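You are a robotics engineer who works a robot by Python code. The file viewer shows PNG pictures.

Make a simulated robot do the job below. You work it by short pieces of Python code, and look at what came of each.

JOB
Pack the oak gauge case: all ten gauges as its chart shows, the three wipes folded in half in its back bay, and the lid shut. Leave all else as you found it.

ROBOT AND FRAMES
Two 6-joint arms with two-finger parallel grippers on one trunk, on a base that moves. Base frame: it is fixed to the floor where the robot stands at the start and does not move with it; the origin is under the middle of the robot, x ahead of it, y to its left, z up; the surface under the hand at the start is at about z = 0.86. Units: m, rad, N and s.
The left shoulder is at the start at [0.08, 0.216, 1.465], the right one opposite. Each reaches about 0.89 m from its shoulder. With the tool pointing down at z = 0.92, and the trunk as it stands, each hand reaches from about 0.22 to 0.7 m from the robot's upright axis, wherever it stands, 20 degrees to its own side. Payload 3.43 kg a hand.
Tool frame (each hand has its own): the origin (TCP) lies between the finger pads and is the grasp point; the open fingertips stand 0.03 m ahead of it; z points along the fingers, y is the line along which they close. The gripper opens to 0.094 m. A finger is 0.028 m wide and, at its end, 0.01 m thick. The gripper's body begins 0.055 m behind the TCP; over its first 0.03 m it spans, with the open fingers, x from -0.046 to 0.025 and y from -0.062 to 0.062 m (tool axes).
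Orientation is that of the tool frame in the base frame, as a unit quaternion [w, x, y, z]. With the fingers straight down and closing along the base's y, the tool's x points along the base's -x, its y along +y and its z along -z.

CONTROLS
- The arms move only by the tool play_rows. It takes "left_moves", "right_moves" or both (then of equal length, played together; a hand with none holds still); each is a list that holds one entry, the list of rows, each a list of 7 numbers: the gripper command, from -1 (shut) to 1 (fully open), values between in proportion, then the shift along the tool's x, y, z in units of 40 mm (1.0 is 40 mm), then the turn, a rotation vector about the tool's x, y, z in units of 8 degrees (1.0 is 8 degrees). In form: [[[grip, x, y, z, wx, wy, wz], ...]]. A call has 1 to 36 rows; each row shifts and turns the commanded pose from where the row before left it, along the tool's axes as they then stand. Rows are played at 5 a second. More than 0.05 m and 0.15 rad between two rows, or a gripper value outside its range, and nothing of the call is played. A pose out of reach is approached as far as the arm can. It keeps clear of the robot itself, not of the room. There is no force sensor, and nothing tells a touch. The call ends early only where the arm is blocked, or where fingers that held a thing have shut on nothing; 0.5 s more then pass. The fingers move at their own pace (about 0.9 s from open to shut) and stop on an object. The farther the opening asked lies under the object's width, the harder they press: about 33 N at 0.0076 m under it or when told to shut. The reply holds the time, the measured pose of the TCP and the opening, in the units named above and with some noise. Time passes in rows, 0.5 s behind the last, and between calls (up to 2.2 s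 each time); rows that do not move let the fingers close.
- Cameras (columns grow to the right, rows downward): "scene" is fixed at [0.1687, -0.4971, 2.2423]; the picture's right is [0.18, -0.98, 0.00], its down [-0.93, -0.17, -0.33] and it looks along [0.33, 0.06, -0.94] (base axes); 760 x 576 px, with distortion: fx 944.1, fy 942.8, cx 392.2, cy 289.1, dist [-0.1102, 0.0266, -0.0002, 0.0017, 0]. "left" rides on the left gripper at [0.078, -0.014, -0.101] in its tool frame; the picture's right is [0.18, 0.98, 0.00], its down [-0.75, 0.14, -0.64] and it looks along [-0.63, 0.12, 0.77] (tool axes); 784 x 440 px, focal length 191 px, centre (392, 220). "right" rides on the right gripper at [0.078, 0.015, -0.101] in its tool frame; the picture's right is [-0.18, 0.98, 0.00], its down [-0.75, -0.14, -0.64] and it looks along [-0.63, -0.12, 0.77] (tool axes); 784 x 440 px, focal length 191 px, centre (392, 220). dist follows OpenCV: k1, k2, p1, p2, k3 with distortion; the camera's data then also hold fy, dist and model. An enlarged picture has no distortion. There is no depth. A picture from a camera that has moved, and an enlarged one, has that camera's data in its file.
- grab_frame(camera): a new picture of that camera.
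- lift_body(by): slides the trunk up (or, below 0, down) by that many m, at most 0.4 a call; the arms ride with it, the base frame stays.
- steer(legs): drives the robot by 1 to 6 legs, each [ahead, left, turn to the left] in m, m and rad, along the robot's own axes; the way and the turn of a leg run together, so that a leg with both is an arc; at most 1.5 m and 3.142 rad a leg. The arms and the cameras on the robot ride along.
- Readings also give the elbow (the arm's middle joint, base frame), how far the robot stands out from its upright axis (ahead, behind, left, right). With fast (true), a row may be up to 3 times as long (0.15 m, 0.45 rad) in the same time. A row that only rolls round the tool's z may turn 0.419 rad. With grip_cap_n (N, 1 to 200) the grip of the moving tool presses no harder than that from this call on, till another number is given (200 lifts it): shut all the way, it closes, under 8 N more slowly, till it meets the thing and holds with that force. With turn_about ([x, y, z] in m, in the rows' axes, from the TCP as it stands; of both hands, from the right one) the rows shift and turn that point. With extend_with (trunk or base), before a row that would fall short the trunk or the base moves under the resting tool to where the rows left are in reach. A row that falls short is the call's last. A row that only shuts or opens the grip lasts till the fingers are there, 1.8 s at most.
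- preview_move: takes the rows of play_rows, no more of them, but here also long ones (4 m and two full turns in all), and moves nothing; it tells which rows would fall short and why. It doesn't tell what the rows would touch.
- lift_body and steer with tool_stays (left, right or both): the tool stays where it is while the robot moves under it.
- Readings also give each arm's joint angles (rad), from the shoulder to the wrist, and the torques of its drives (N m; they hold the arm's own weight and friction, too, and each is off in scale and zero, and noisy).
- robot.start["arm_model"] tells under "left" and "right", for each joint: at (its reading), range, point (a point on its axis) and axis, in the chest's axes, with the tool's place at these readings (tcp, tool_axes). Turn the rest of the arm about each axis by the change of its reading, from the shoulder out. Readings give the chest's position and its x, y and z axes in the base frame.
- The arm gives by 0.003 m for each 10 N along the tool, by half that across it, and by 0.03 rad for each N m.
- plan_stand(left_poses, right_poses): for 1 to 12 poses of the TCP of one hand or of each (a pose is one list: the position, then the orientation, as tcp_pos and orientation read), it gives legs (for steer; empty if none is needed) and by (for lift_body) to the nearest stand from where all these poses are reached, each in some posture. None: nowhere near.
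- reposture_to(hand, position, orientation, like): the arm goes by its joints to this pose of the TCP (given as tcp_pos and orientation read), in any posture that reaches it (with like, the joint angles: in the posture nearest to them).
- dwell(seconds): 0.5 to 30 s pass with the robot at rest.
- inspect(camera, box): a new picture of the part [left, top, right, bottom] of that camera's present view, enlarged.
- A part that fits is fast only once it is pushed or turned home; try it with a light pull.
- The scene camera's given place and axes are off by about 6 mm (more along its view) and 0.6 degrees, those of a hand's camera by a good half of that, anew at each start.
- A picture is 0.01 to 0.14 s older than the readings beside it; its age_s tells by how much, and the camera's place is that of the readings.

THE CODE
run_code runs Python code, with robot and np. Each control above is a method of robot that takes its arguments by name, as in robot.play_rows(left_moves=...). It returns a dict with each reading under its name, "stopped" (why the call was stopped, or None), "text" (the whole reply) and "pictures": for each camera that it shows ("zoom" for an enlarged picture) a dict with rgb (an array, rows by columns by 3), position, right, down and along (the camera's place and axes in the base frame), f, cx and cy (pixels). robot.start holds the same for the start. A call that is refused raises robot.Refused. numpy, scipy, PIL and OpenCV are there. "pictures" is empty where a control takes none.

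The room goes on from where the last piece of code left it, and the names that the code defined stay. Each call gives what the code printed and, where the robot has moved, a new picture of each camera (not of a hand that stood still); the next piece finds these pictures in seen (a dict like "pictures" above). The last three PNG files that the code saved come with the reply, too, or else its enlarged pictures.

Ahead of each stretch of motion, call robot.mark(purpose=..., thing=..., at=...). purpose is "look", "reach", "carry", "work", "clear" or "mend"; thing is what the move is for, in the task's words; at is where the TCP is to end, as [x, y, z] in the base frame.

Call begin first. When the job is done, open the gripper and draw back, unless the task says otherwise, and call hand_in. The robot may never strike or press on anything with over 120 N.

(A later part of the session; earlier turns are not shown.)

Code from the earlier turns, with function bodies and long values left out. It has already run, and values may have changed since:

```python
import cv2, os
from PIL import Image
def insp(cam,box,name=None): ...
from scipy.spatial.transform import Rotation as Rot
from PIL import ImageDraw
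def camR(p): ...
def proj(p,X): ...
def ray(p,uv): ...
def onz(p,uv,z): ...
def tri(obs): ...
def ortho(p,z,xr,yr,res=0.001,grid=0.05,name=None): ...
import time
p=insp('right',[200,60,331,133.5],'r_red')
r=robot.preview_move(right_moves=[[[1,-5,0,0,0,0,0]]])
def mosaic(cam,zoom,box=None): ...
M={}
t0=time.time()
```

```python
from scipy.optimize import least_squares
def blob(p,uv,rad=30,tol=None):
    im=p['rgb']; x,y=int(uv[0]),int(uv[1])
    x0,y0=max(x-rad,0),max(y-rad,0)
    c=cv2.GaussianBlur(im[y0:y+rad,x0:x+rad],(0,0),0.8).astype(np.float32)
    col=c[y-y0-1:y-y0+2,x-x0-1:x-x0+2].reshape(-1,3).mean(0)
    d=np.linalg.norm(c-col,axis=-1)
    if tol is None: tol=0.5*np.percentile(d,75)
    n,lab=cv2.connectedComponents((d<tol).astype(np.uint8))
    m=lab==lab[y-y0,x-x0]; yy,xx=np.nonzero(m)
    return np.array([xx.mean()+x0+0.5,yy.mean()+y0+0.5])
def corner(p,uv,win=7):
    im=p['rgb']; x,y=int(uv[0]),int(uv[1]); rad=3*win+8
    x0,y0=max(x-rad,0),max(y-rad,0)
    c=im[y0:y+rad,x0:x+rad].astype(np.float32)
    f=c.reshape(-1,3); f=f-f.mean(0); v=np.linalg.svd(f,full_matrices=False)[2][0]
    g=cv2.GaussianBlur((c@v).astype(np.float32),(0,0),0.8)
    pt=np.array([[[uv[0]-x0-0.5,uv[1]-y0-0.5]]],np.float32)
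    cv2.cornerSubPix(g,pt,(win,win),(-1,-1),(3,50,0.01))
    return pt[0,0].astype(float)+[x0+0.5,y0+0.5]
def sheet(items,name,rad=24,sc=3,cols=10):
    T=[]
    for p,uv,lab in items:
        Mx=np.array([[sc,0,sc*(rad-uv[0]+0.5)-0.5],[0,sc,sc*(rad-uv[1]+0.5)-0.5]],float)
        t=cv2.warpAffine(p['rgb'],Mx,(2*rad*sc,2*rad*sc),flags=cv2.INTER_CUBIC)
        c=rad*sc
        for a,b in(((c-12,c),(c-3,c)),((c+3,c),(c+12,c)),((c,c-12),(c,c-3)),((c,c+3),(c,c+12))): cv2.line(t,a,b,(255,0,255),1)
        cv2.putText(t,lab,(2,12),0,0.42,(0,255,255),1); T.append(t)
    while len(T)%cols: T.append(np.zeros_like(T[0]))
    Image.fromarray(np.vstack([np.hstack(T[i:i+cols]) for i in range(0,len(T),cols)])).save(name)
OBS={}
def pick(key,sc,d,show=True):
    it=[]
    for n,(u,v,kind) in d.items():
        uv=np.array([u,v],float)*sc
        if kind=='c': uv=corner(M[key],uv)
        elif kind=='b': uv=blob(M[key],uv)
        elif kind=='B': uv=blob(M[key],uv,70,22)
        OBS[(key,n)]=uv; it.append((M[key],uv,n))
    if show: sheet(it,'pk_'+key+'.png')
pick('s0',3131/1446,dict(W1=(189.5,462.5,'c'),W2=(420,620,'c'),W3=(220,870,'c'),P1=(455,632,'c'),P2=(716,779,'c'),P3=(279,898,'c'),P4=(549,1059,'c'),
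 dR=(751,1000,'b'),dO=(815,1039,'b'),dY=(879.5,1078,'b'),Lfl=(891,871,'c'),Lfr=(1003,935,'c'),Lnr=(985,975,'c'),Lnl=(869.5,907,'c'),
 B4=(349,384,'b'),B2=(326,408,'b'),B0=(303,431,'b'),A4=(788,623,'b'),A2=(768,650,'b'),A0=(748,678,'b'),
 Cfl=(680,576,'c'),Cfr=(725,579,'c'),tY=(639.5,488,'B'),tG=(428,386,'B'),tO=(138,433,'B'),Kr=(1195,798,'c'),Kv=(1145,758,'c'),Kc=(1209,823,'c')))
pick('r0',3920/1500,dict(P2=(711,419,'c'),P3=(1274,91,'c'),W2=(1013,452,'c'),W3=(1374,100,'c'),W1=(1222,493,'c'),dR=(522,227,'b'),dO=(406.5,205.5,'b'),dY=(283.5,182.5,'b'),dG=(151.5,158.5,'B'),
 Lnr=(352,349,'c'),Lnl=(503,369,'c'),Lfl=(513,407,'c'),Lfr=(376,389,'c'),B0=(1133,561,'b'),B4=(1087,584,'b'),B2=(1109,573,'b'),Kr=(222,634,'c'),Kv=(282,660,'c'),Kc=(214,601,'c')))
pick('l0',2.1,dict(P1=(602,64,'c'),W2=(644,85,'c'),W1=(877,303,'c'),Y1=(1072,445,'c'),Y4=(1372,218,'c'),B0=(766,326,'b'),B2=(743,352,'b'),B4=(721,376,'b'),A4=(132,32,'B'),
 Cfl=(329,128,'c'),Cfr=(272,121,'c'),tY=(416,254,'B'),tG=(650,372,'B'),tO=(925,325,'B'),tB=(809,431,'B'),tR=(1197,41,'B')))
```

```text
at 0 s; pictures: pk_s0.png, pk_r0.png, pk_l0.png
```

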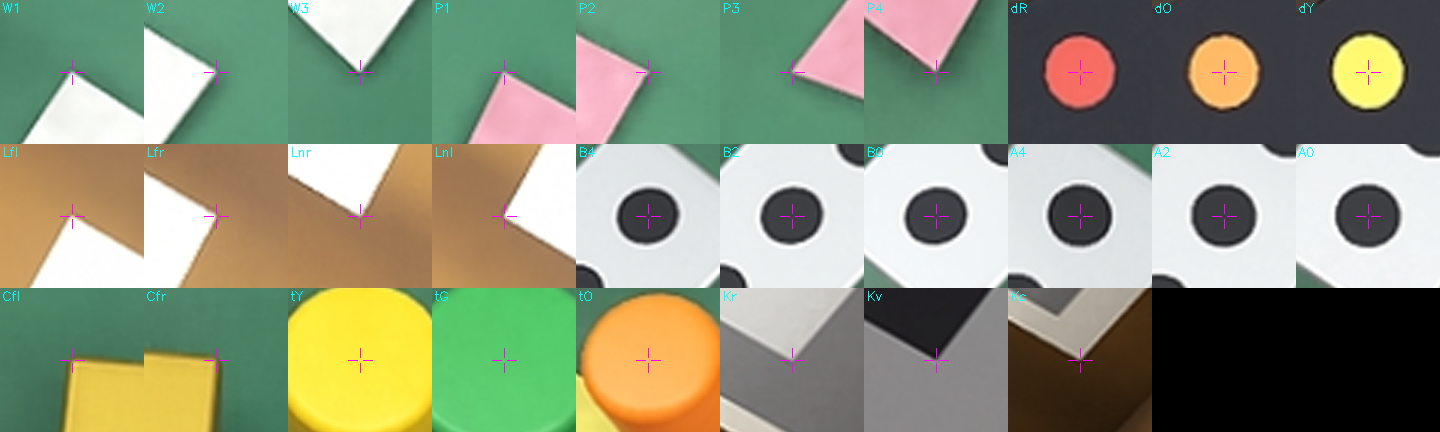

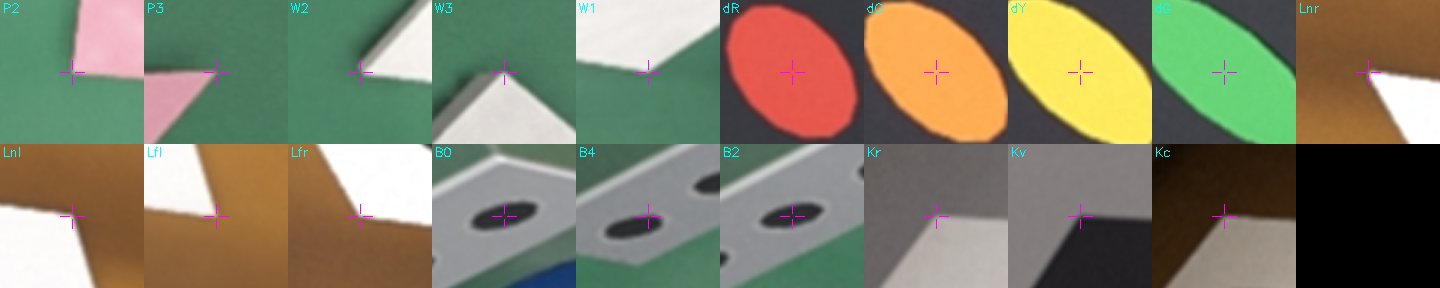

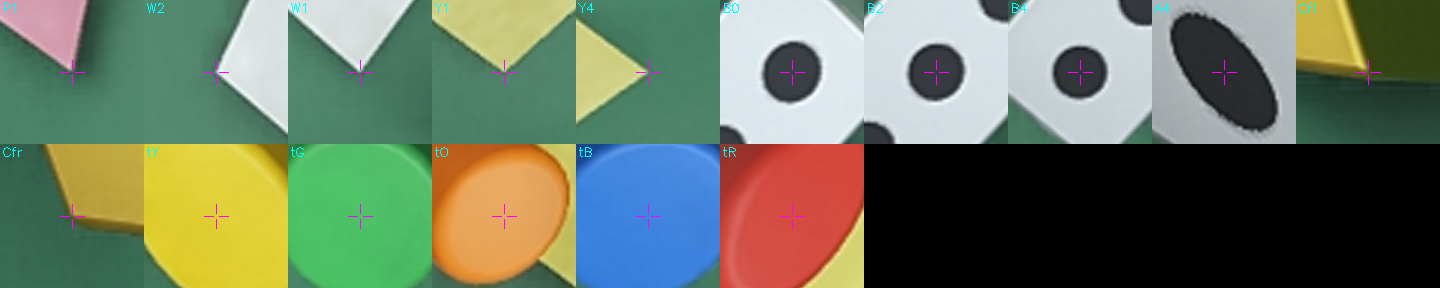

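```python
OBS[('r0','B4')]=blob(M['r0'],OBS[('r0','B4')]+[-5,4])
CORR={c:np.zeros(6) for c in('scene','left','right')}
PC={}
def corrected(p,c=None,pc=None):
    c=CORR[p['cam']] if c is None else c
    if pc is not None: c=c+pc
    R=camR(p); q=dict(p); q['position']=p['position']+R@c[:3]
    R2=R@Rot.from_rotvec(c[3:]).as_matrix(); q['right'],q['down'],q['along']=R2.T
    return q
def C(key): return corrected(M[key],None,PC.get(key))
PTS={}
GROUPS=[['W1','W2','W3','P1','P2','P3','P4','Y1','Y4'],['dR','dO','dY','dG','dB'],['Lfl','Lfr','Lnr','Lnl'],['A0','A2','A4','B0','B2','B4']]
LOOSE={'tY':4,'tG':4,'tO':4,'tB':4,'tR':4,'Cfl':3,'Cfr':3}
EXTRA=[]
PSIG={}
def BA(verbose=True):
    keys=sorted({k for k,n in OBS}); cnt={}
    for k,n in OBS: cnt.setdefault(n,[]).append(k)
    names=[n for n in cnt if len(cnt[n])>=2]
    X0=[]
    for n in names: X0.append(PTS[n] if n in PTS else tri([(C(k),OBS[(k,n)]) for k in cnt[n]])[0])
    cams=['scene','left','right']; ni={n:i for i,n in enumerate(names)}
    x0=np.concatenate([CORR[c] for c in cams]+[PC.get(k,np.zeros(6)) for k in keys]+X0)
    per={k:[n for n in names if (k,n) in OBS] for k in keys}
    UV={k:np.array([OBS[(k,n)] for n in per[k]]) for k in keys}
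    SG={k:np.array([LOOSE.get(n,1.0) for n in per[k]])[:,None] for k in keys}
    o=18+6*len(keys)
    def f(x,det=False):
        X=x[o:].reshape(-1,3); r=[]; D={}
        for i,k in enumerate(keys):
            pc=x[18+6*i:24+6*i]; ci=cams.index(M[k]['cam'])
            r.append(pc/(np.array([1e-5]*6) if M[k]['cam']=='scene' else PSIG.get(k,np.array([.0005]*3+[.0015]*3))))
            if not per[k]: continue
            q=corrected(M[k],x[6*ci:6*ci+6],pc)
            e=proj(q,X[[ni[n] for n in per[k]]])-UV[k]; D[k]=e; r.append((e/SG[k]).ravel())
        r.append(x[:6]/np.array([.006,.006,.012,.0105,.0105,.0105]))
        r.append(x[6:18]/np.array(([.003]*3+[.006]*3)*2))
        for g in GROUPS:
            z=np.array([X[ni[n],2] for n in g if n in ni])
            if len(z)>1: r.append((z-z.mean())/(0.0007 if g[0]=='W1' else 0.0002))
        for ex in EXTRA: r.append(np.atleast_1d(ex({n:X[ni[n]] for n in names})))
        return D if det else np.concatenate(r)
    s=least_squares(f,x0,loss='soft_l1',f_scale=2.5,x_scale=1e-3)
    x=s.x
    for i,c in enumerate(cams): CORR[c]=x[6*i:6*i+6]
    for i,k in enumerate(keys): PC[k]=x[18+6*i:24+6*i]
    for n in names: PTS[n]=x[o:].reshape(-1,3)[ni[n]]
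    D=f(x,True); cov=np.linalg.inv(s.jac.T@s.jac); sd=np.sqrt(np.diag(cov))
    if verbose:
        for i,c in enumerate(cams): print(c,CORR[c]*1000,'sd',(sd[6*i:6*i+6]*1000).round(1))
        for k in D: print(k,'rms %.2f'%np.sqrt((D[k]**2).mean()),(PC[k]*1000).round(1),[(n,e.round(1).tolist()) for n,e in zip(per[k],D[k]) if np.abs(e).max()>2.5])
    return {n:sd[o+3*ni[n]:o+3*ni[n]+3] for n in names}
sd=BA()
for n in PTS: print(n,PTS[n],(sd[n]*1000).round(1))
```

```text
scene [ 1.6075  0.3667 -3.5928  0.3087 14.1244  4.5437] sd [4.7 4.2 8.5 3.2 3.6 4. ]
left [-2.1024 -0.2775  3.9395 -2.6745  1.0328 -5.3273] sd [2.5 2.6 2.7 5.  3.6 3.7]
right [ 1.615  -0.2487 -4.3042  4.5217  3.3442 -0.2383] sd [2.4 2.6 2.7 2.7 3.1 3.4]
l0 rms 0.14 [-0.1 -0.   0.1 -0.2  0.1 -0.3] []
r0 rms 0.10 [ 0.  -0.  -0.1  0.3  0.2 -0. ] []
s0 rms 0.14 [ 0.  0. -0.  0.  0.  0.] []
W1 [0.6457 0.0508 0.8648] [3.7 3.6 3.9]
W2 [ 0.5423 -0.1751  0.8649] [3.  2.5 3.9]
W3 [ 0.3149 -0.0683  0.8647] [2.8 3.  3.9]
P1 [ 0.5379 -0.2054  0.8651] [3.  2.5 3.9]
P2 [ 0.4542 -0.4393  0.8646] [2.8 2.7 3.9]
P3 [ 0.3021 -0.1187  0.8647] [2.7 2.8 3.9]
dR [ 0.2872 -0.4965  0.8886] [2.8 2.9 3.8]
dO [ 0.2675 -0.5486  0.8886] [2.9 3.2 3.8]
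dY [ 0.2478 -0.6007  0.8886] [3.  3.5 3.8]
Lfl [ 0.4054 -0.5878  0.8727] [2.9 3.4 3.9]
Lfr [ 0.3703 -0.6808  0.8728] [3.1 4.  3.9]
Lnr [ 0.3376 -0.6685  0.8727] [3.  3.9 3.9]
Lnl [ 0.3728 -0.5754  0.8727] [2.9 3.3 3.9]
B4 [ 0.72   -0.0801  0.914 ] [3.9 3.  3.6]
B2 [ 0.6956 -0.0666  0.914 ] [3.7 3.  3.6]
B0 [ 0.6713 -0.0531  0.914 ] [3.6 3.1 3.6]
A4 [ 0.5787 -0.4757  0.914 ] [3.1 2.9 3.6]
Cfl [ 0.6063 -0.382   0.9002] [3.3 2.8 4.2]
Cfr [ 0.6091 -0.4184  0.9009] [3.3 2.9 4.1]
tY [ 0.6731 -0.3359  0.9109] [3.7 2.9 4.8]
tG [ 0.7311 -0.1445  0.9105] [5.1 3.2 8.7]
tO [0.6477 0.085  0.9086] [ 4.7  6.6 11.6]
Kr [ 0.4726 -0.7869  1.0018] [3.3 4.6 3.3]
Kv [ 0.4918 -0.7455  1.0148] [3.2 4.3 3.2]
Kc [ 0.4601 -0.8052  0.9828] [3.3 4.8 3.4]
at 0 s; pictures: none, as the robot has not moved
```

```python
def frame(o,ang):
    c,s=np.cos(ang),np.sin(ang); return np.array([o[0],o[1],0.]),np.array([c,s,0]),np.array([-s,c,0])
def orthoF(p,F,z,ur,vr,res=0.0003,grid=0.02,name=None,gain=1.0):
    o,U,V=F
    us=ur[1]-(np.arange(int(round((ur[1]-ur[0])/res)))+.5)*res; vs=vr[1]-(np.arange(int(round((vr[1]-vr[0])/res)))+.5)*res
    X=o+us[:,None,None]*U+vs[None,:,None]*V+np.array([0,0,z])
    uv=proj(p,X).astype(np.float32)
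    im=cv2.remap(np.ascontiguousarray(p['rgb']),uv[...,0]-0.5,uv[...,1]-0.5,cv2.INTER_CUBIC)
    if gain!=1: im=(255*(im/255.)**(1/gain)).astype(np.uint8)
    if grid:
        ov=im.copy(); G=[]
        for x in np.arange(np.ceil(ur[0]/grid)*grid,ur[1],grid):
            r=int((ur[1]-x)/res); cv2.line(ov,(0,r),(im.shape[1],r),(255,255,255),1); G.append(('%.0f'%(x*1000),(2,r-2)))
        for y in np.arange(np.ceil(vr[0]/grid)*grid,vr[1],grid):
            c=int((vr[1]-y)/res); cv2.line(ov,(c,0),(c,im.shape[0]),(255,255,255),1); G.append(('%.0f'%(y*1000),(c+2,10)))
        im=cv2.addWeighted(im,0.75,ov,0.25,0)
        for t,pt in G: cv2.putText(im,t,pt,0,0.36,(0,255,255),1)
    if name: Image.fromarray(im).save(name)
    return im
d=PTS['dR']-PTS['dY']; ANG=np.arctan2(-d[0],d[1]); print(np.degrees(ANG))
FC=frame(PTS['dY'],ANG)
orthoF(C('r0'),FC,0.8886,(-0.13,0.08),(-0.17,0.18),0.00025,0.02,'a.png',1.5)
orthoF(C('s0'),FC,0.8886,(-0.13,0.08),(-0.17,0.18),0.00025,0.02,'b.png',1.5)
FB=frame((0,0),ANG)
orthoF(C('l0'),FB,0.913,(0.3,0.8),(-0.3,0.62),0.0006,0.05,'c.png');
```

```text
-20.681607058624444
at 0 s; pictures: a.png, b.png, c.png
```

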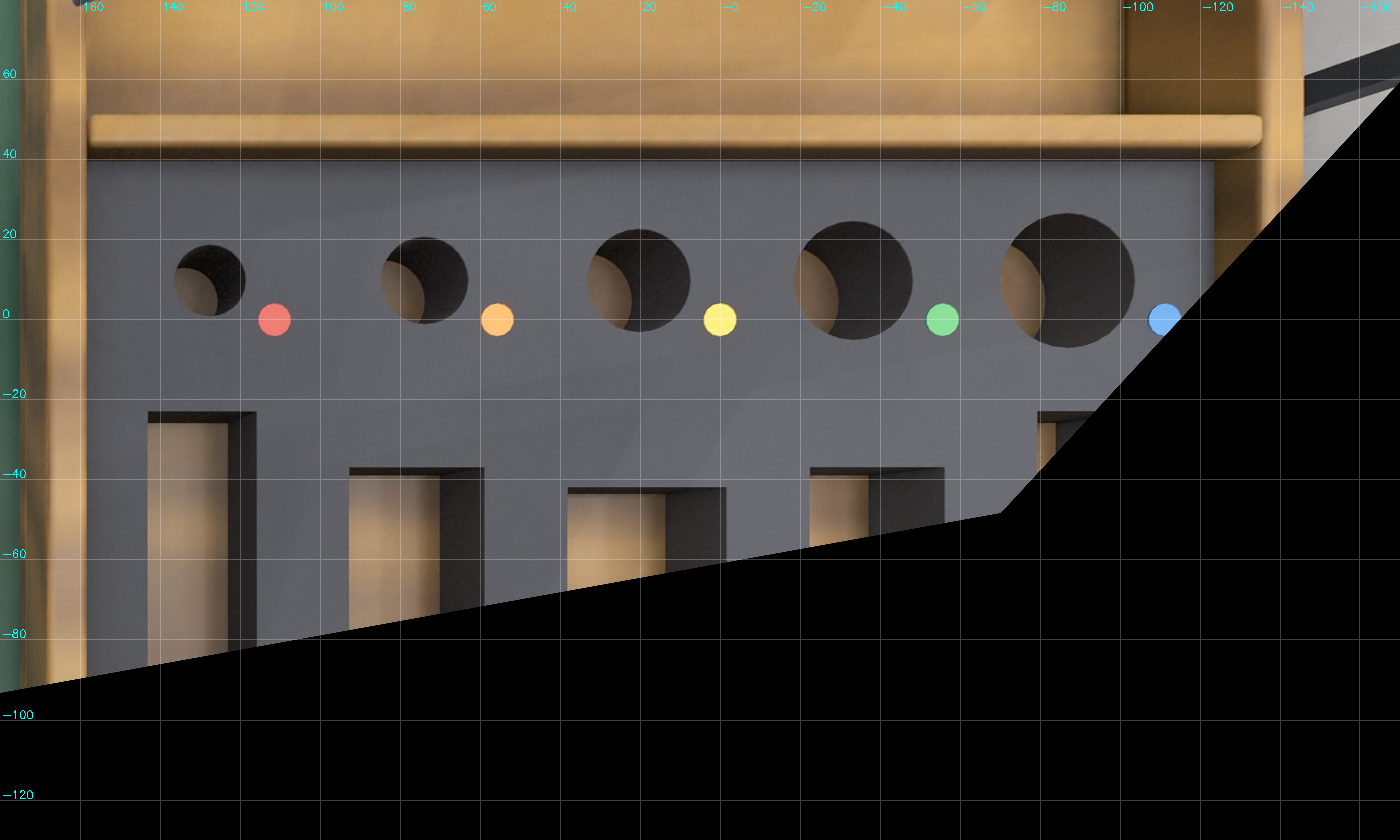

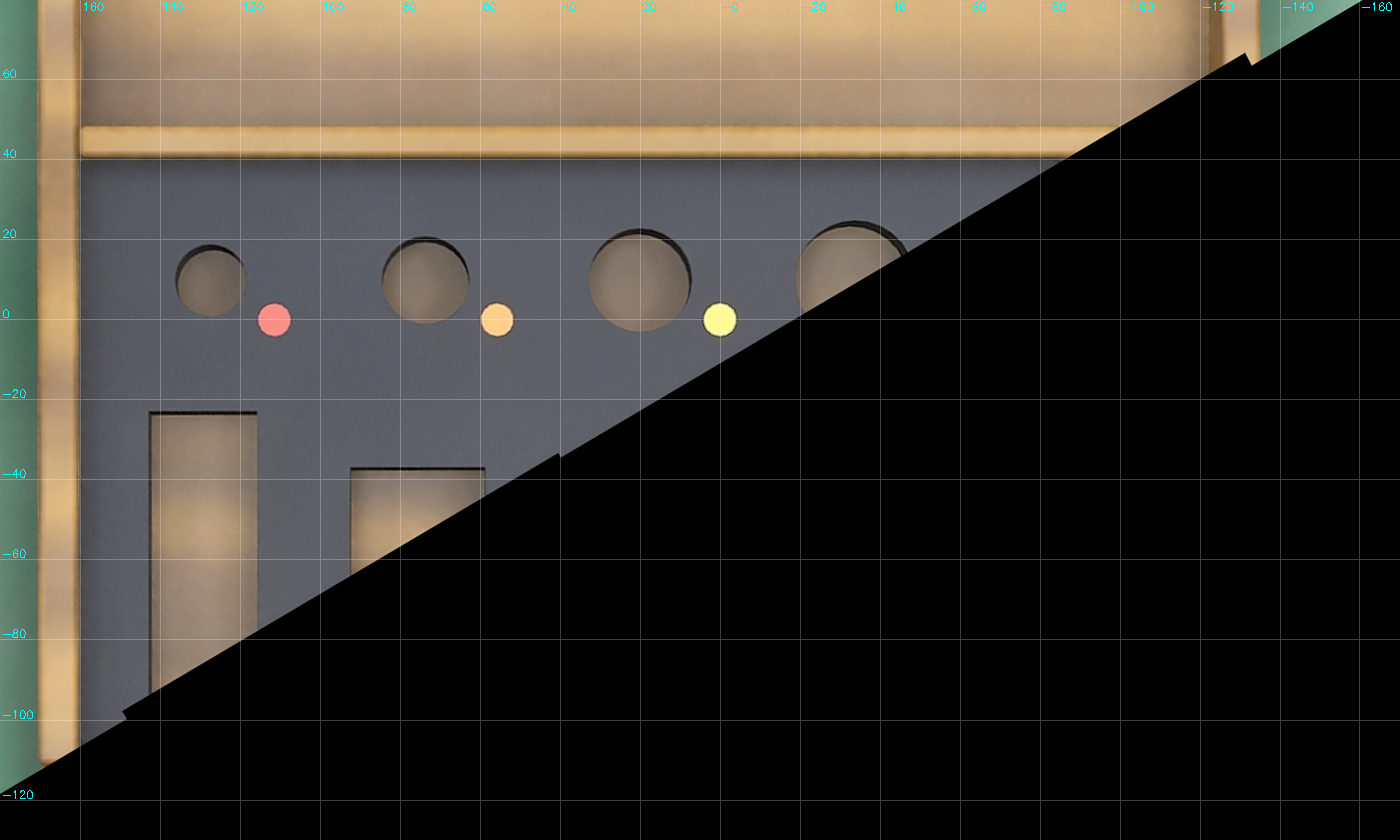

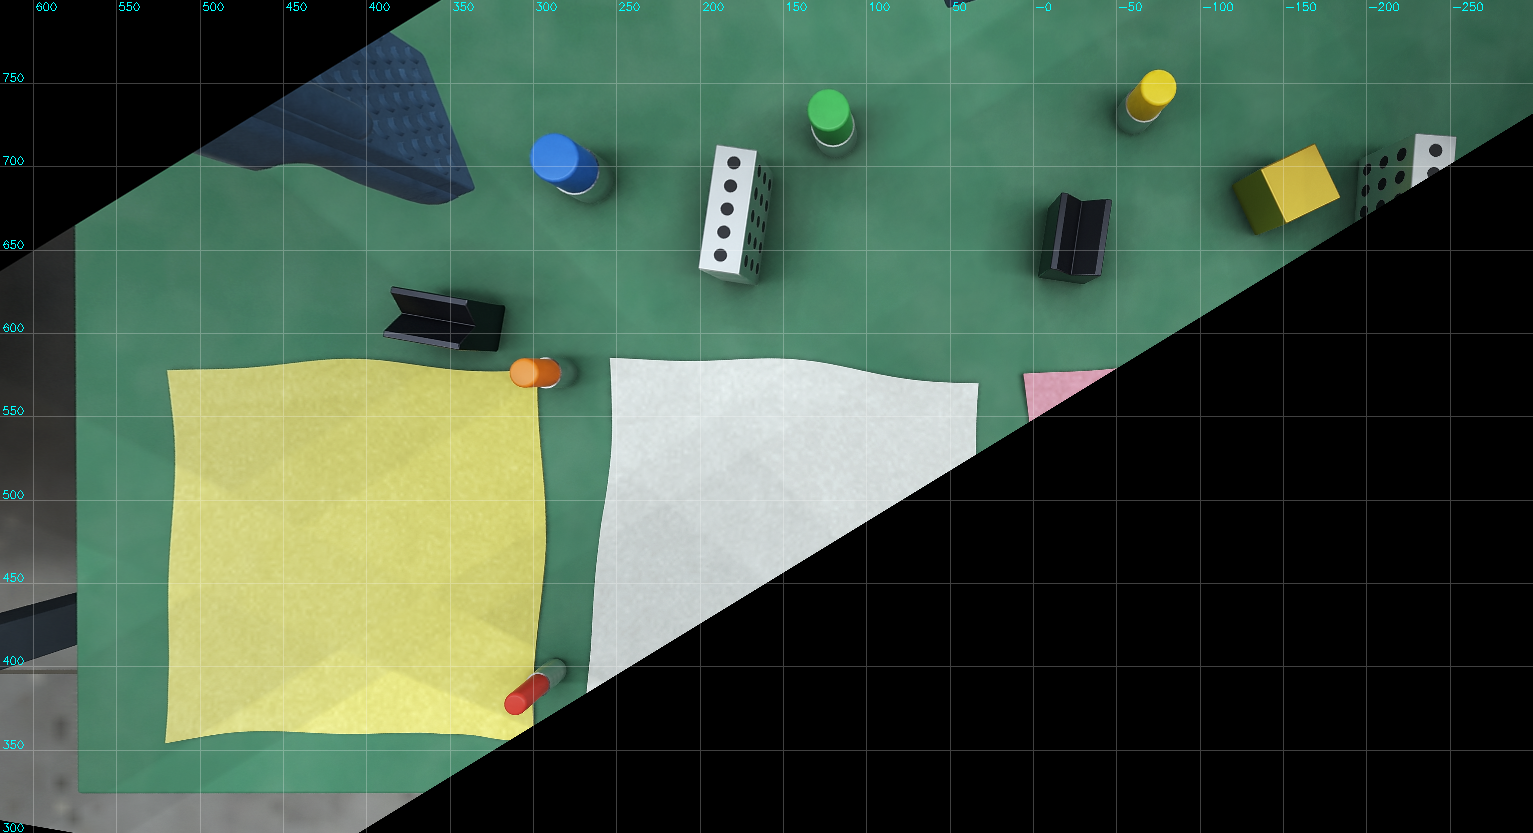

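```python
orthoF(C('s0'),FC,0.896,(-0.13,0.45),(-0.22,0.33),0.0005,0.02,'a.png',1.2)
orthoF(C('r0'),FC,0.896,(-0.13,0.45),(-0.22,0.33),0.0005,0.02,'b.png',1.2)
def crop(p,box,name,sc=1,step=100):
    im=Image.fromarray(p['rgb']).crop(box); im=im.resize((int(im.width*sc),int(im.height*sc)),Image.LANCZOS); d=ImageDraw.Draw(im)
    for x in range(int(np.ceil(box[0]/step)*step),box[2],step): d.line([((x-box[0])*sc,0),((x-box[0])*sc,8)],fill=(255,0,255)); d.text(((x-box[0])*sc+2,8),str(x),fill=(255,0,255))
    for y in range(int(np.ceil(box[1]/step)*step),box[3],step): d.line([(0,(y-box[1])*sc),(8,(y-box[1])*sc)],fill=(255,0,255)); d.text((10,(y-box[1])*sc-4),str(y),fill=(255,0,255))
    im.save(name)
crop(M['s0'],(1700,900,3100,2100),'c.png')
```

```text
at 0 s; pictures: a.png, b.png, c.png
```

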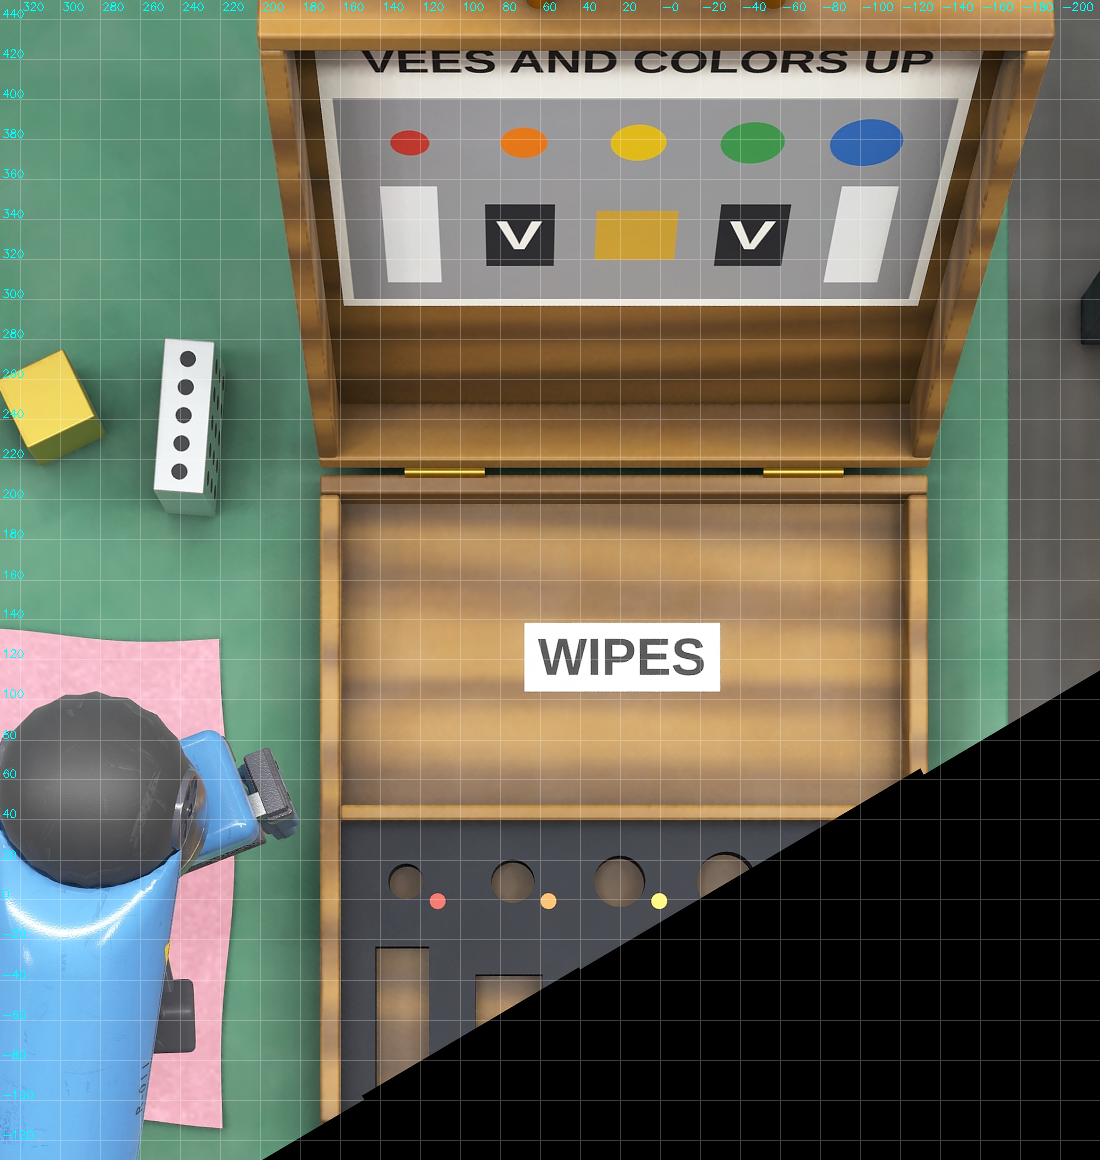

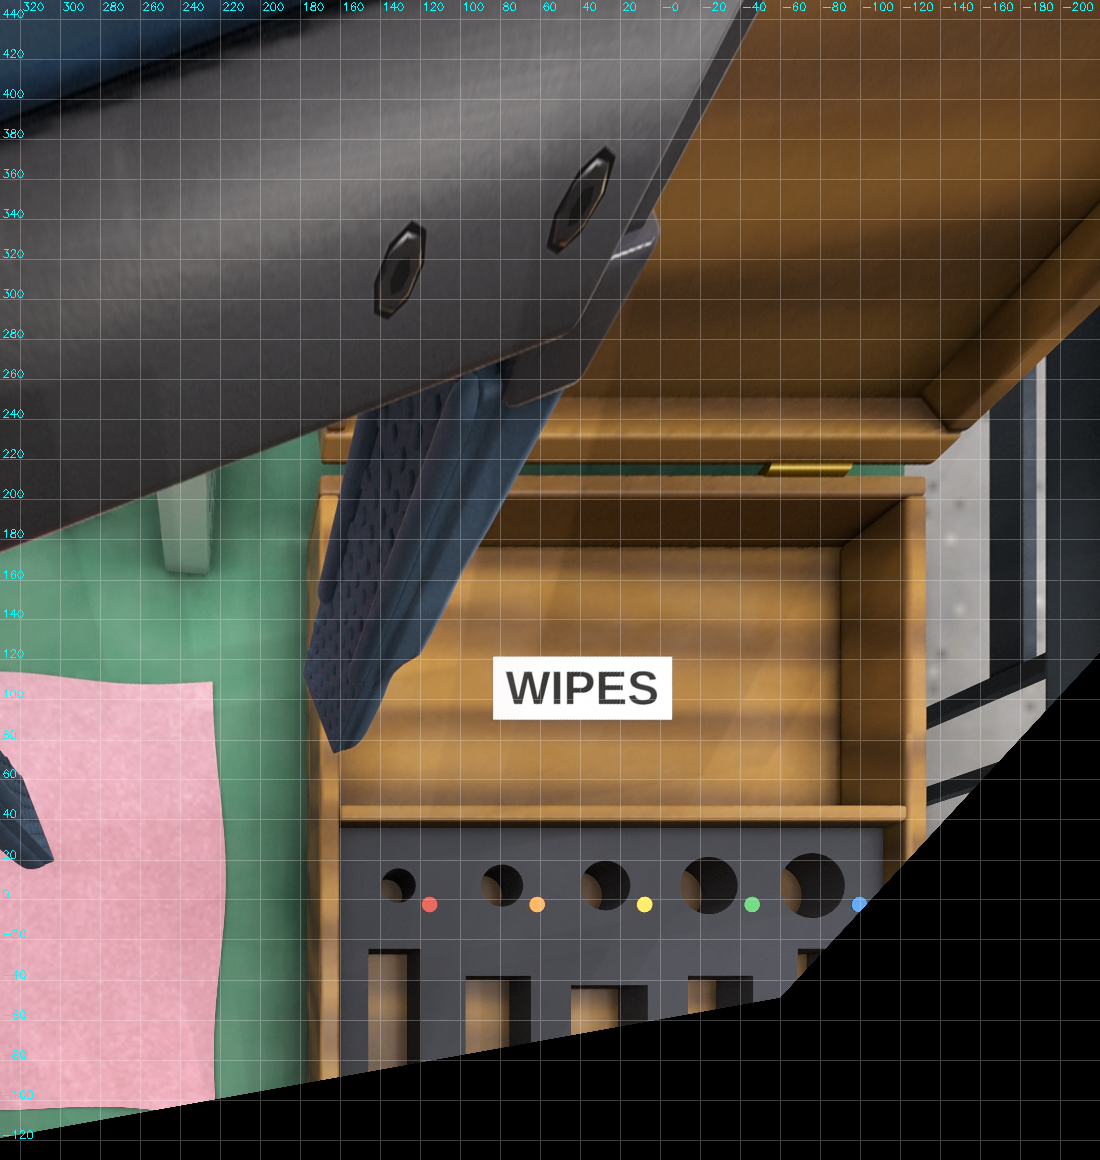

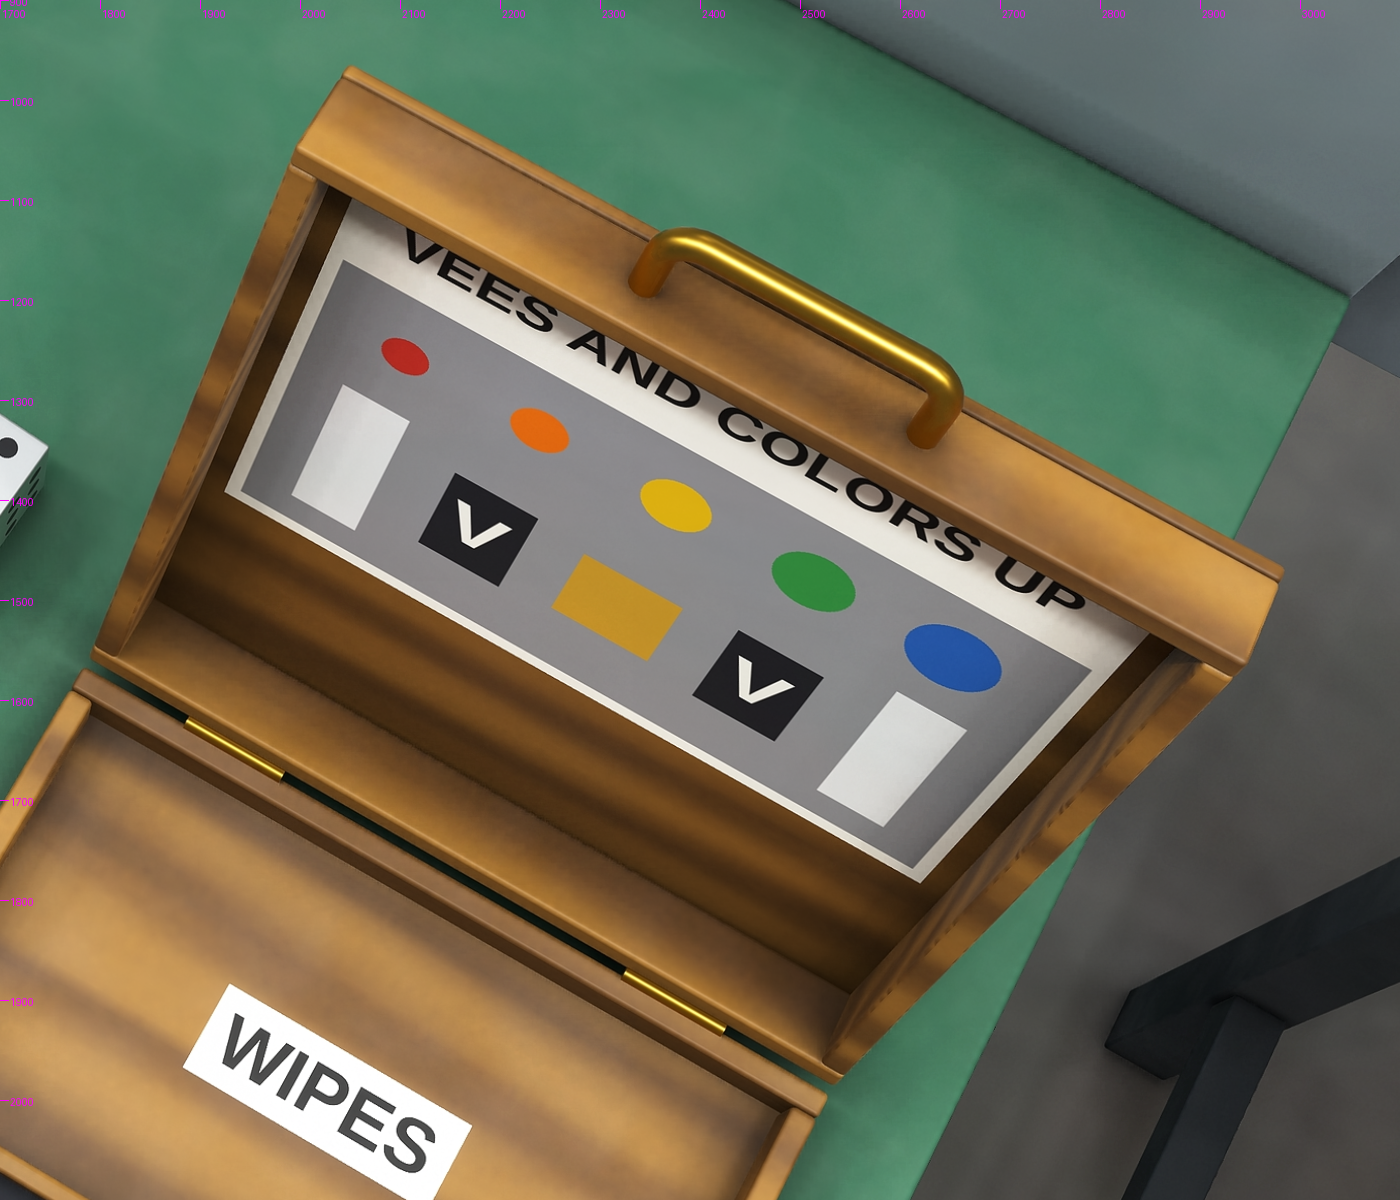

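```python
def Rq(q): return Rot.from_quat([q[1],q[2],q[3],q[0]]).as_matrix()
def Rdown(psi): return Rot.from_euler('z',psi).as_matrix()@np.diag([-1.,1,-1])
def boxedges(lo,hi):
    P=[np.array([x,y,z]) for x in(lo[0],hi[0]) for y in(lo[1],hi[1]) for z in(lo[2],hi[2])]
    return [(P[i],P[j]) for i in range(8) for j in range(i+1,8) if bin(i^j).count('1')==1]
def overlay(p,segs,box,name,sc=1,cols=None):
    im=Image.fromarray(p['rgb']).crop(box); im=im.resize((int(im.width*sc),int(im.height*sc)),Image.LANCZOS); d=ImageDraw.Draw(im)
    for i,s in enumerate(segs):
        uv=(proj(p,np.array(s))-box[:2])*sc
        if np.abs(uv).max()<9000: d.line([tuple(x) for x in uv-0.5],fill=cols[i] if cols else (255,0,255),width=1)
    if name: im.save(name)
    return im
st=robot.start
for h,box,nm in(('left',(200,80,900,850),'a.png'),('right',(1050,1600,1650,2250),'b.png')):
    P=np.array(st[h+'_tcp_pos']);R=Rq(st[h+'_orientation'])
    segs=[(P+R@a,P+R@b) for a,b in boxedges([-.046,-.062,-.085],[.025,.062,-.055])+boxedges([-.014,-.057,-.03],[.014,-.047,.03])+boxedges([-.014,.047,-.03],[.014,.057,.03])]
    overlay(C('s0'),segs,box,nm,1.5)
P=np.array(st['right_tcp_pos']);R=Rq(st['right_orientation'])
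segs=[(P+R@a,P+R@b) for a,b in boxedges([-.046,-.062,-.085],[.025,.062,-.055])+boxedges([-.014,-.057,-.03],[.014,-.047,.03])+boxedges([-.014,.047,-.03],[.014,.057,.03])]
overlay(C('r0'),segs,(800,700,3100,2200),'c.png',0.6);
```

```text
at 0 s; pictures: a.png, b.png, c.png
```

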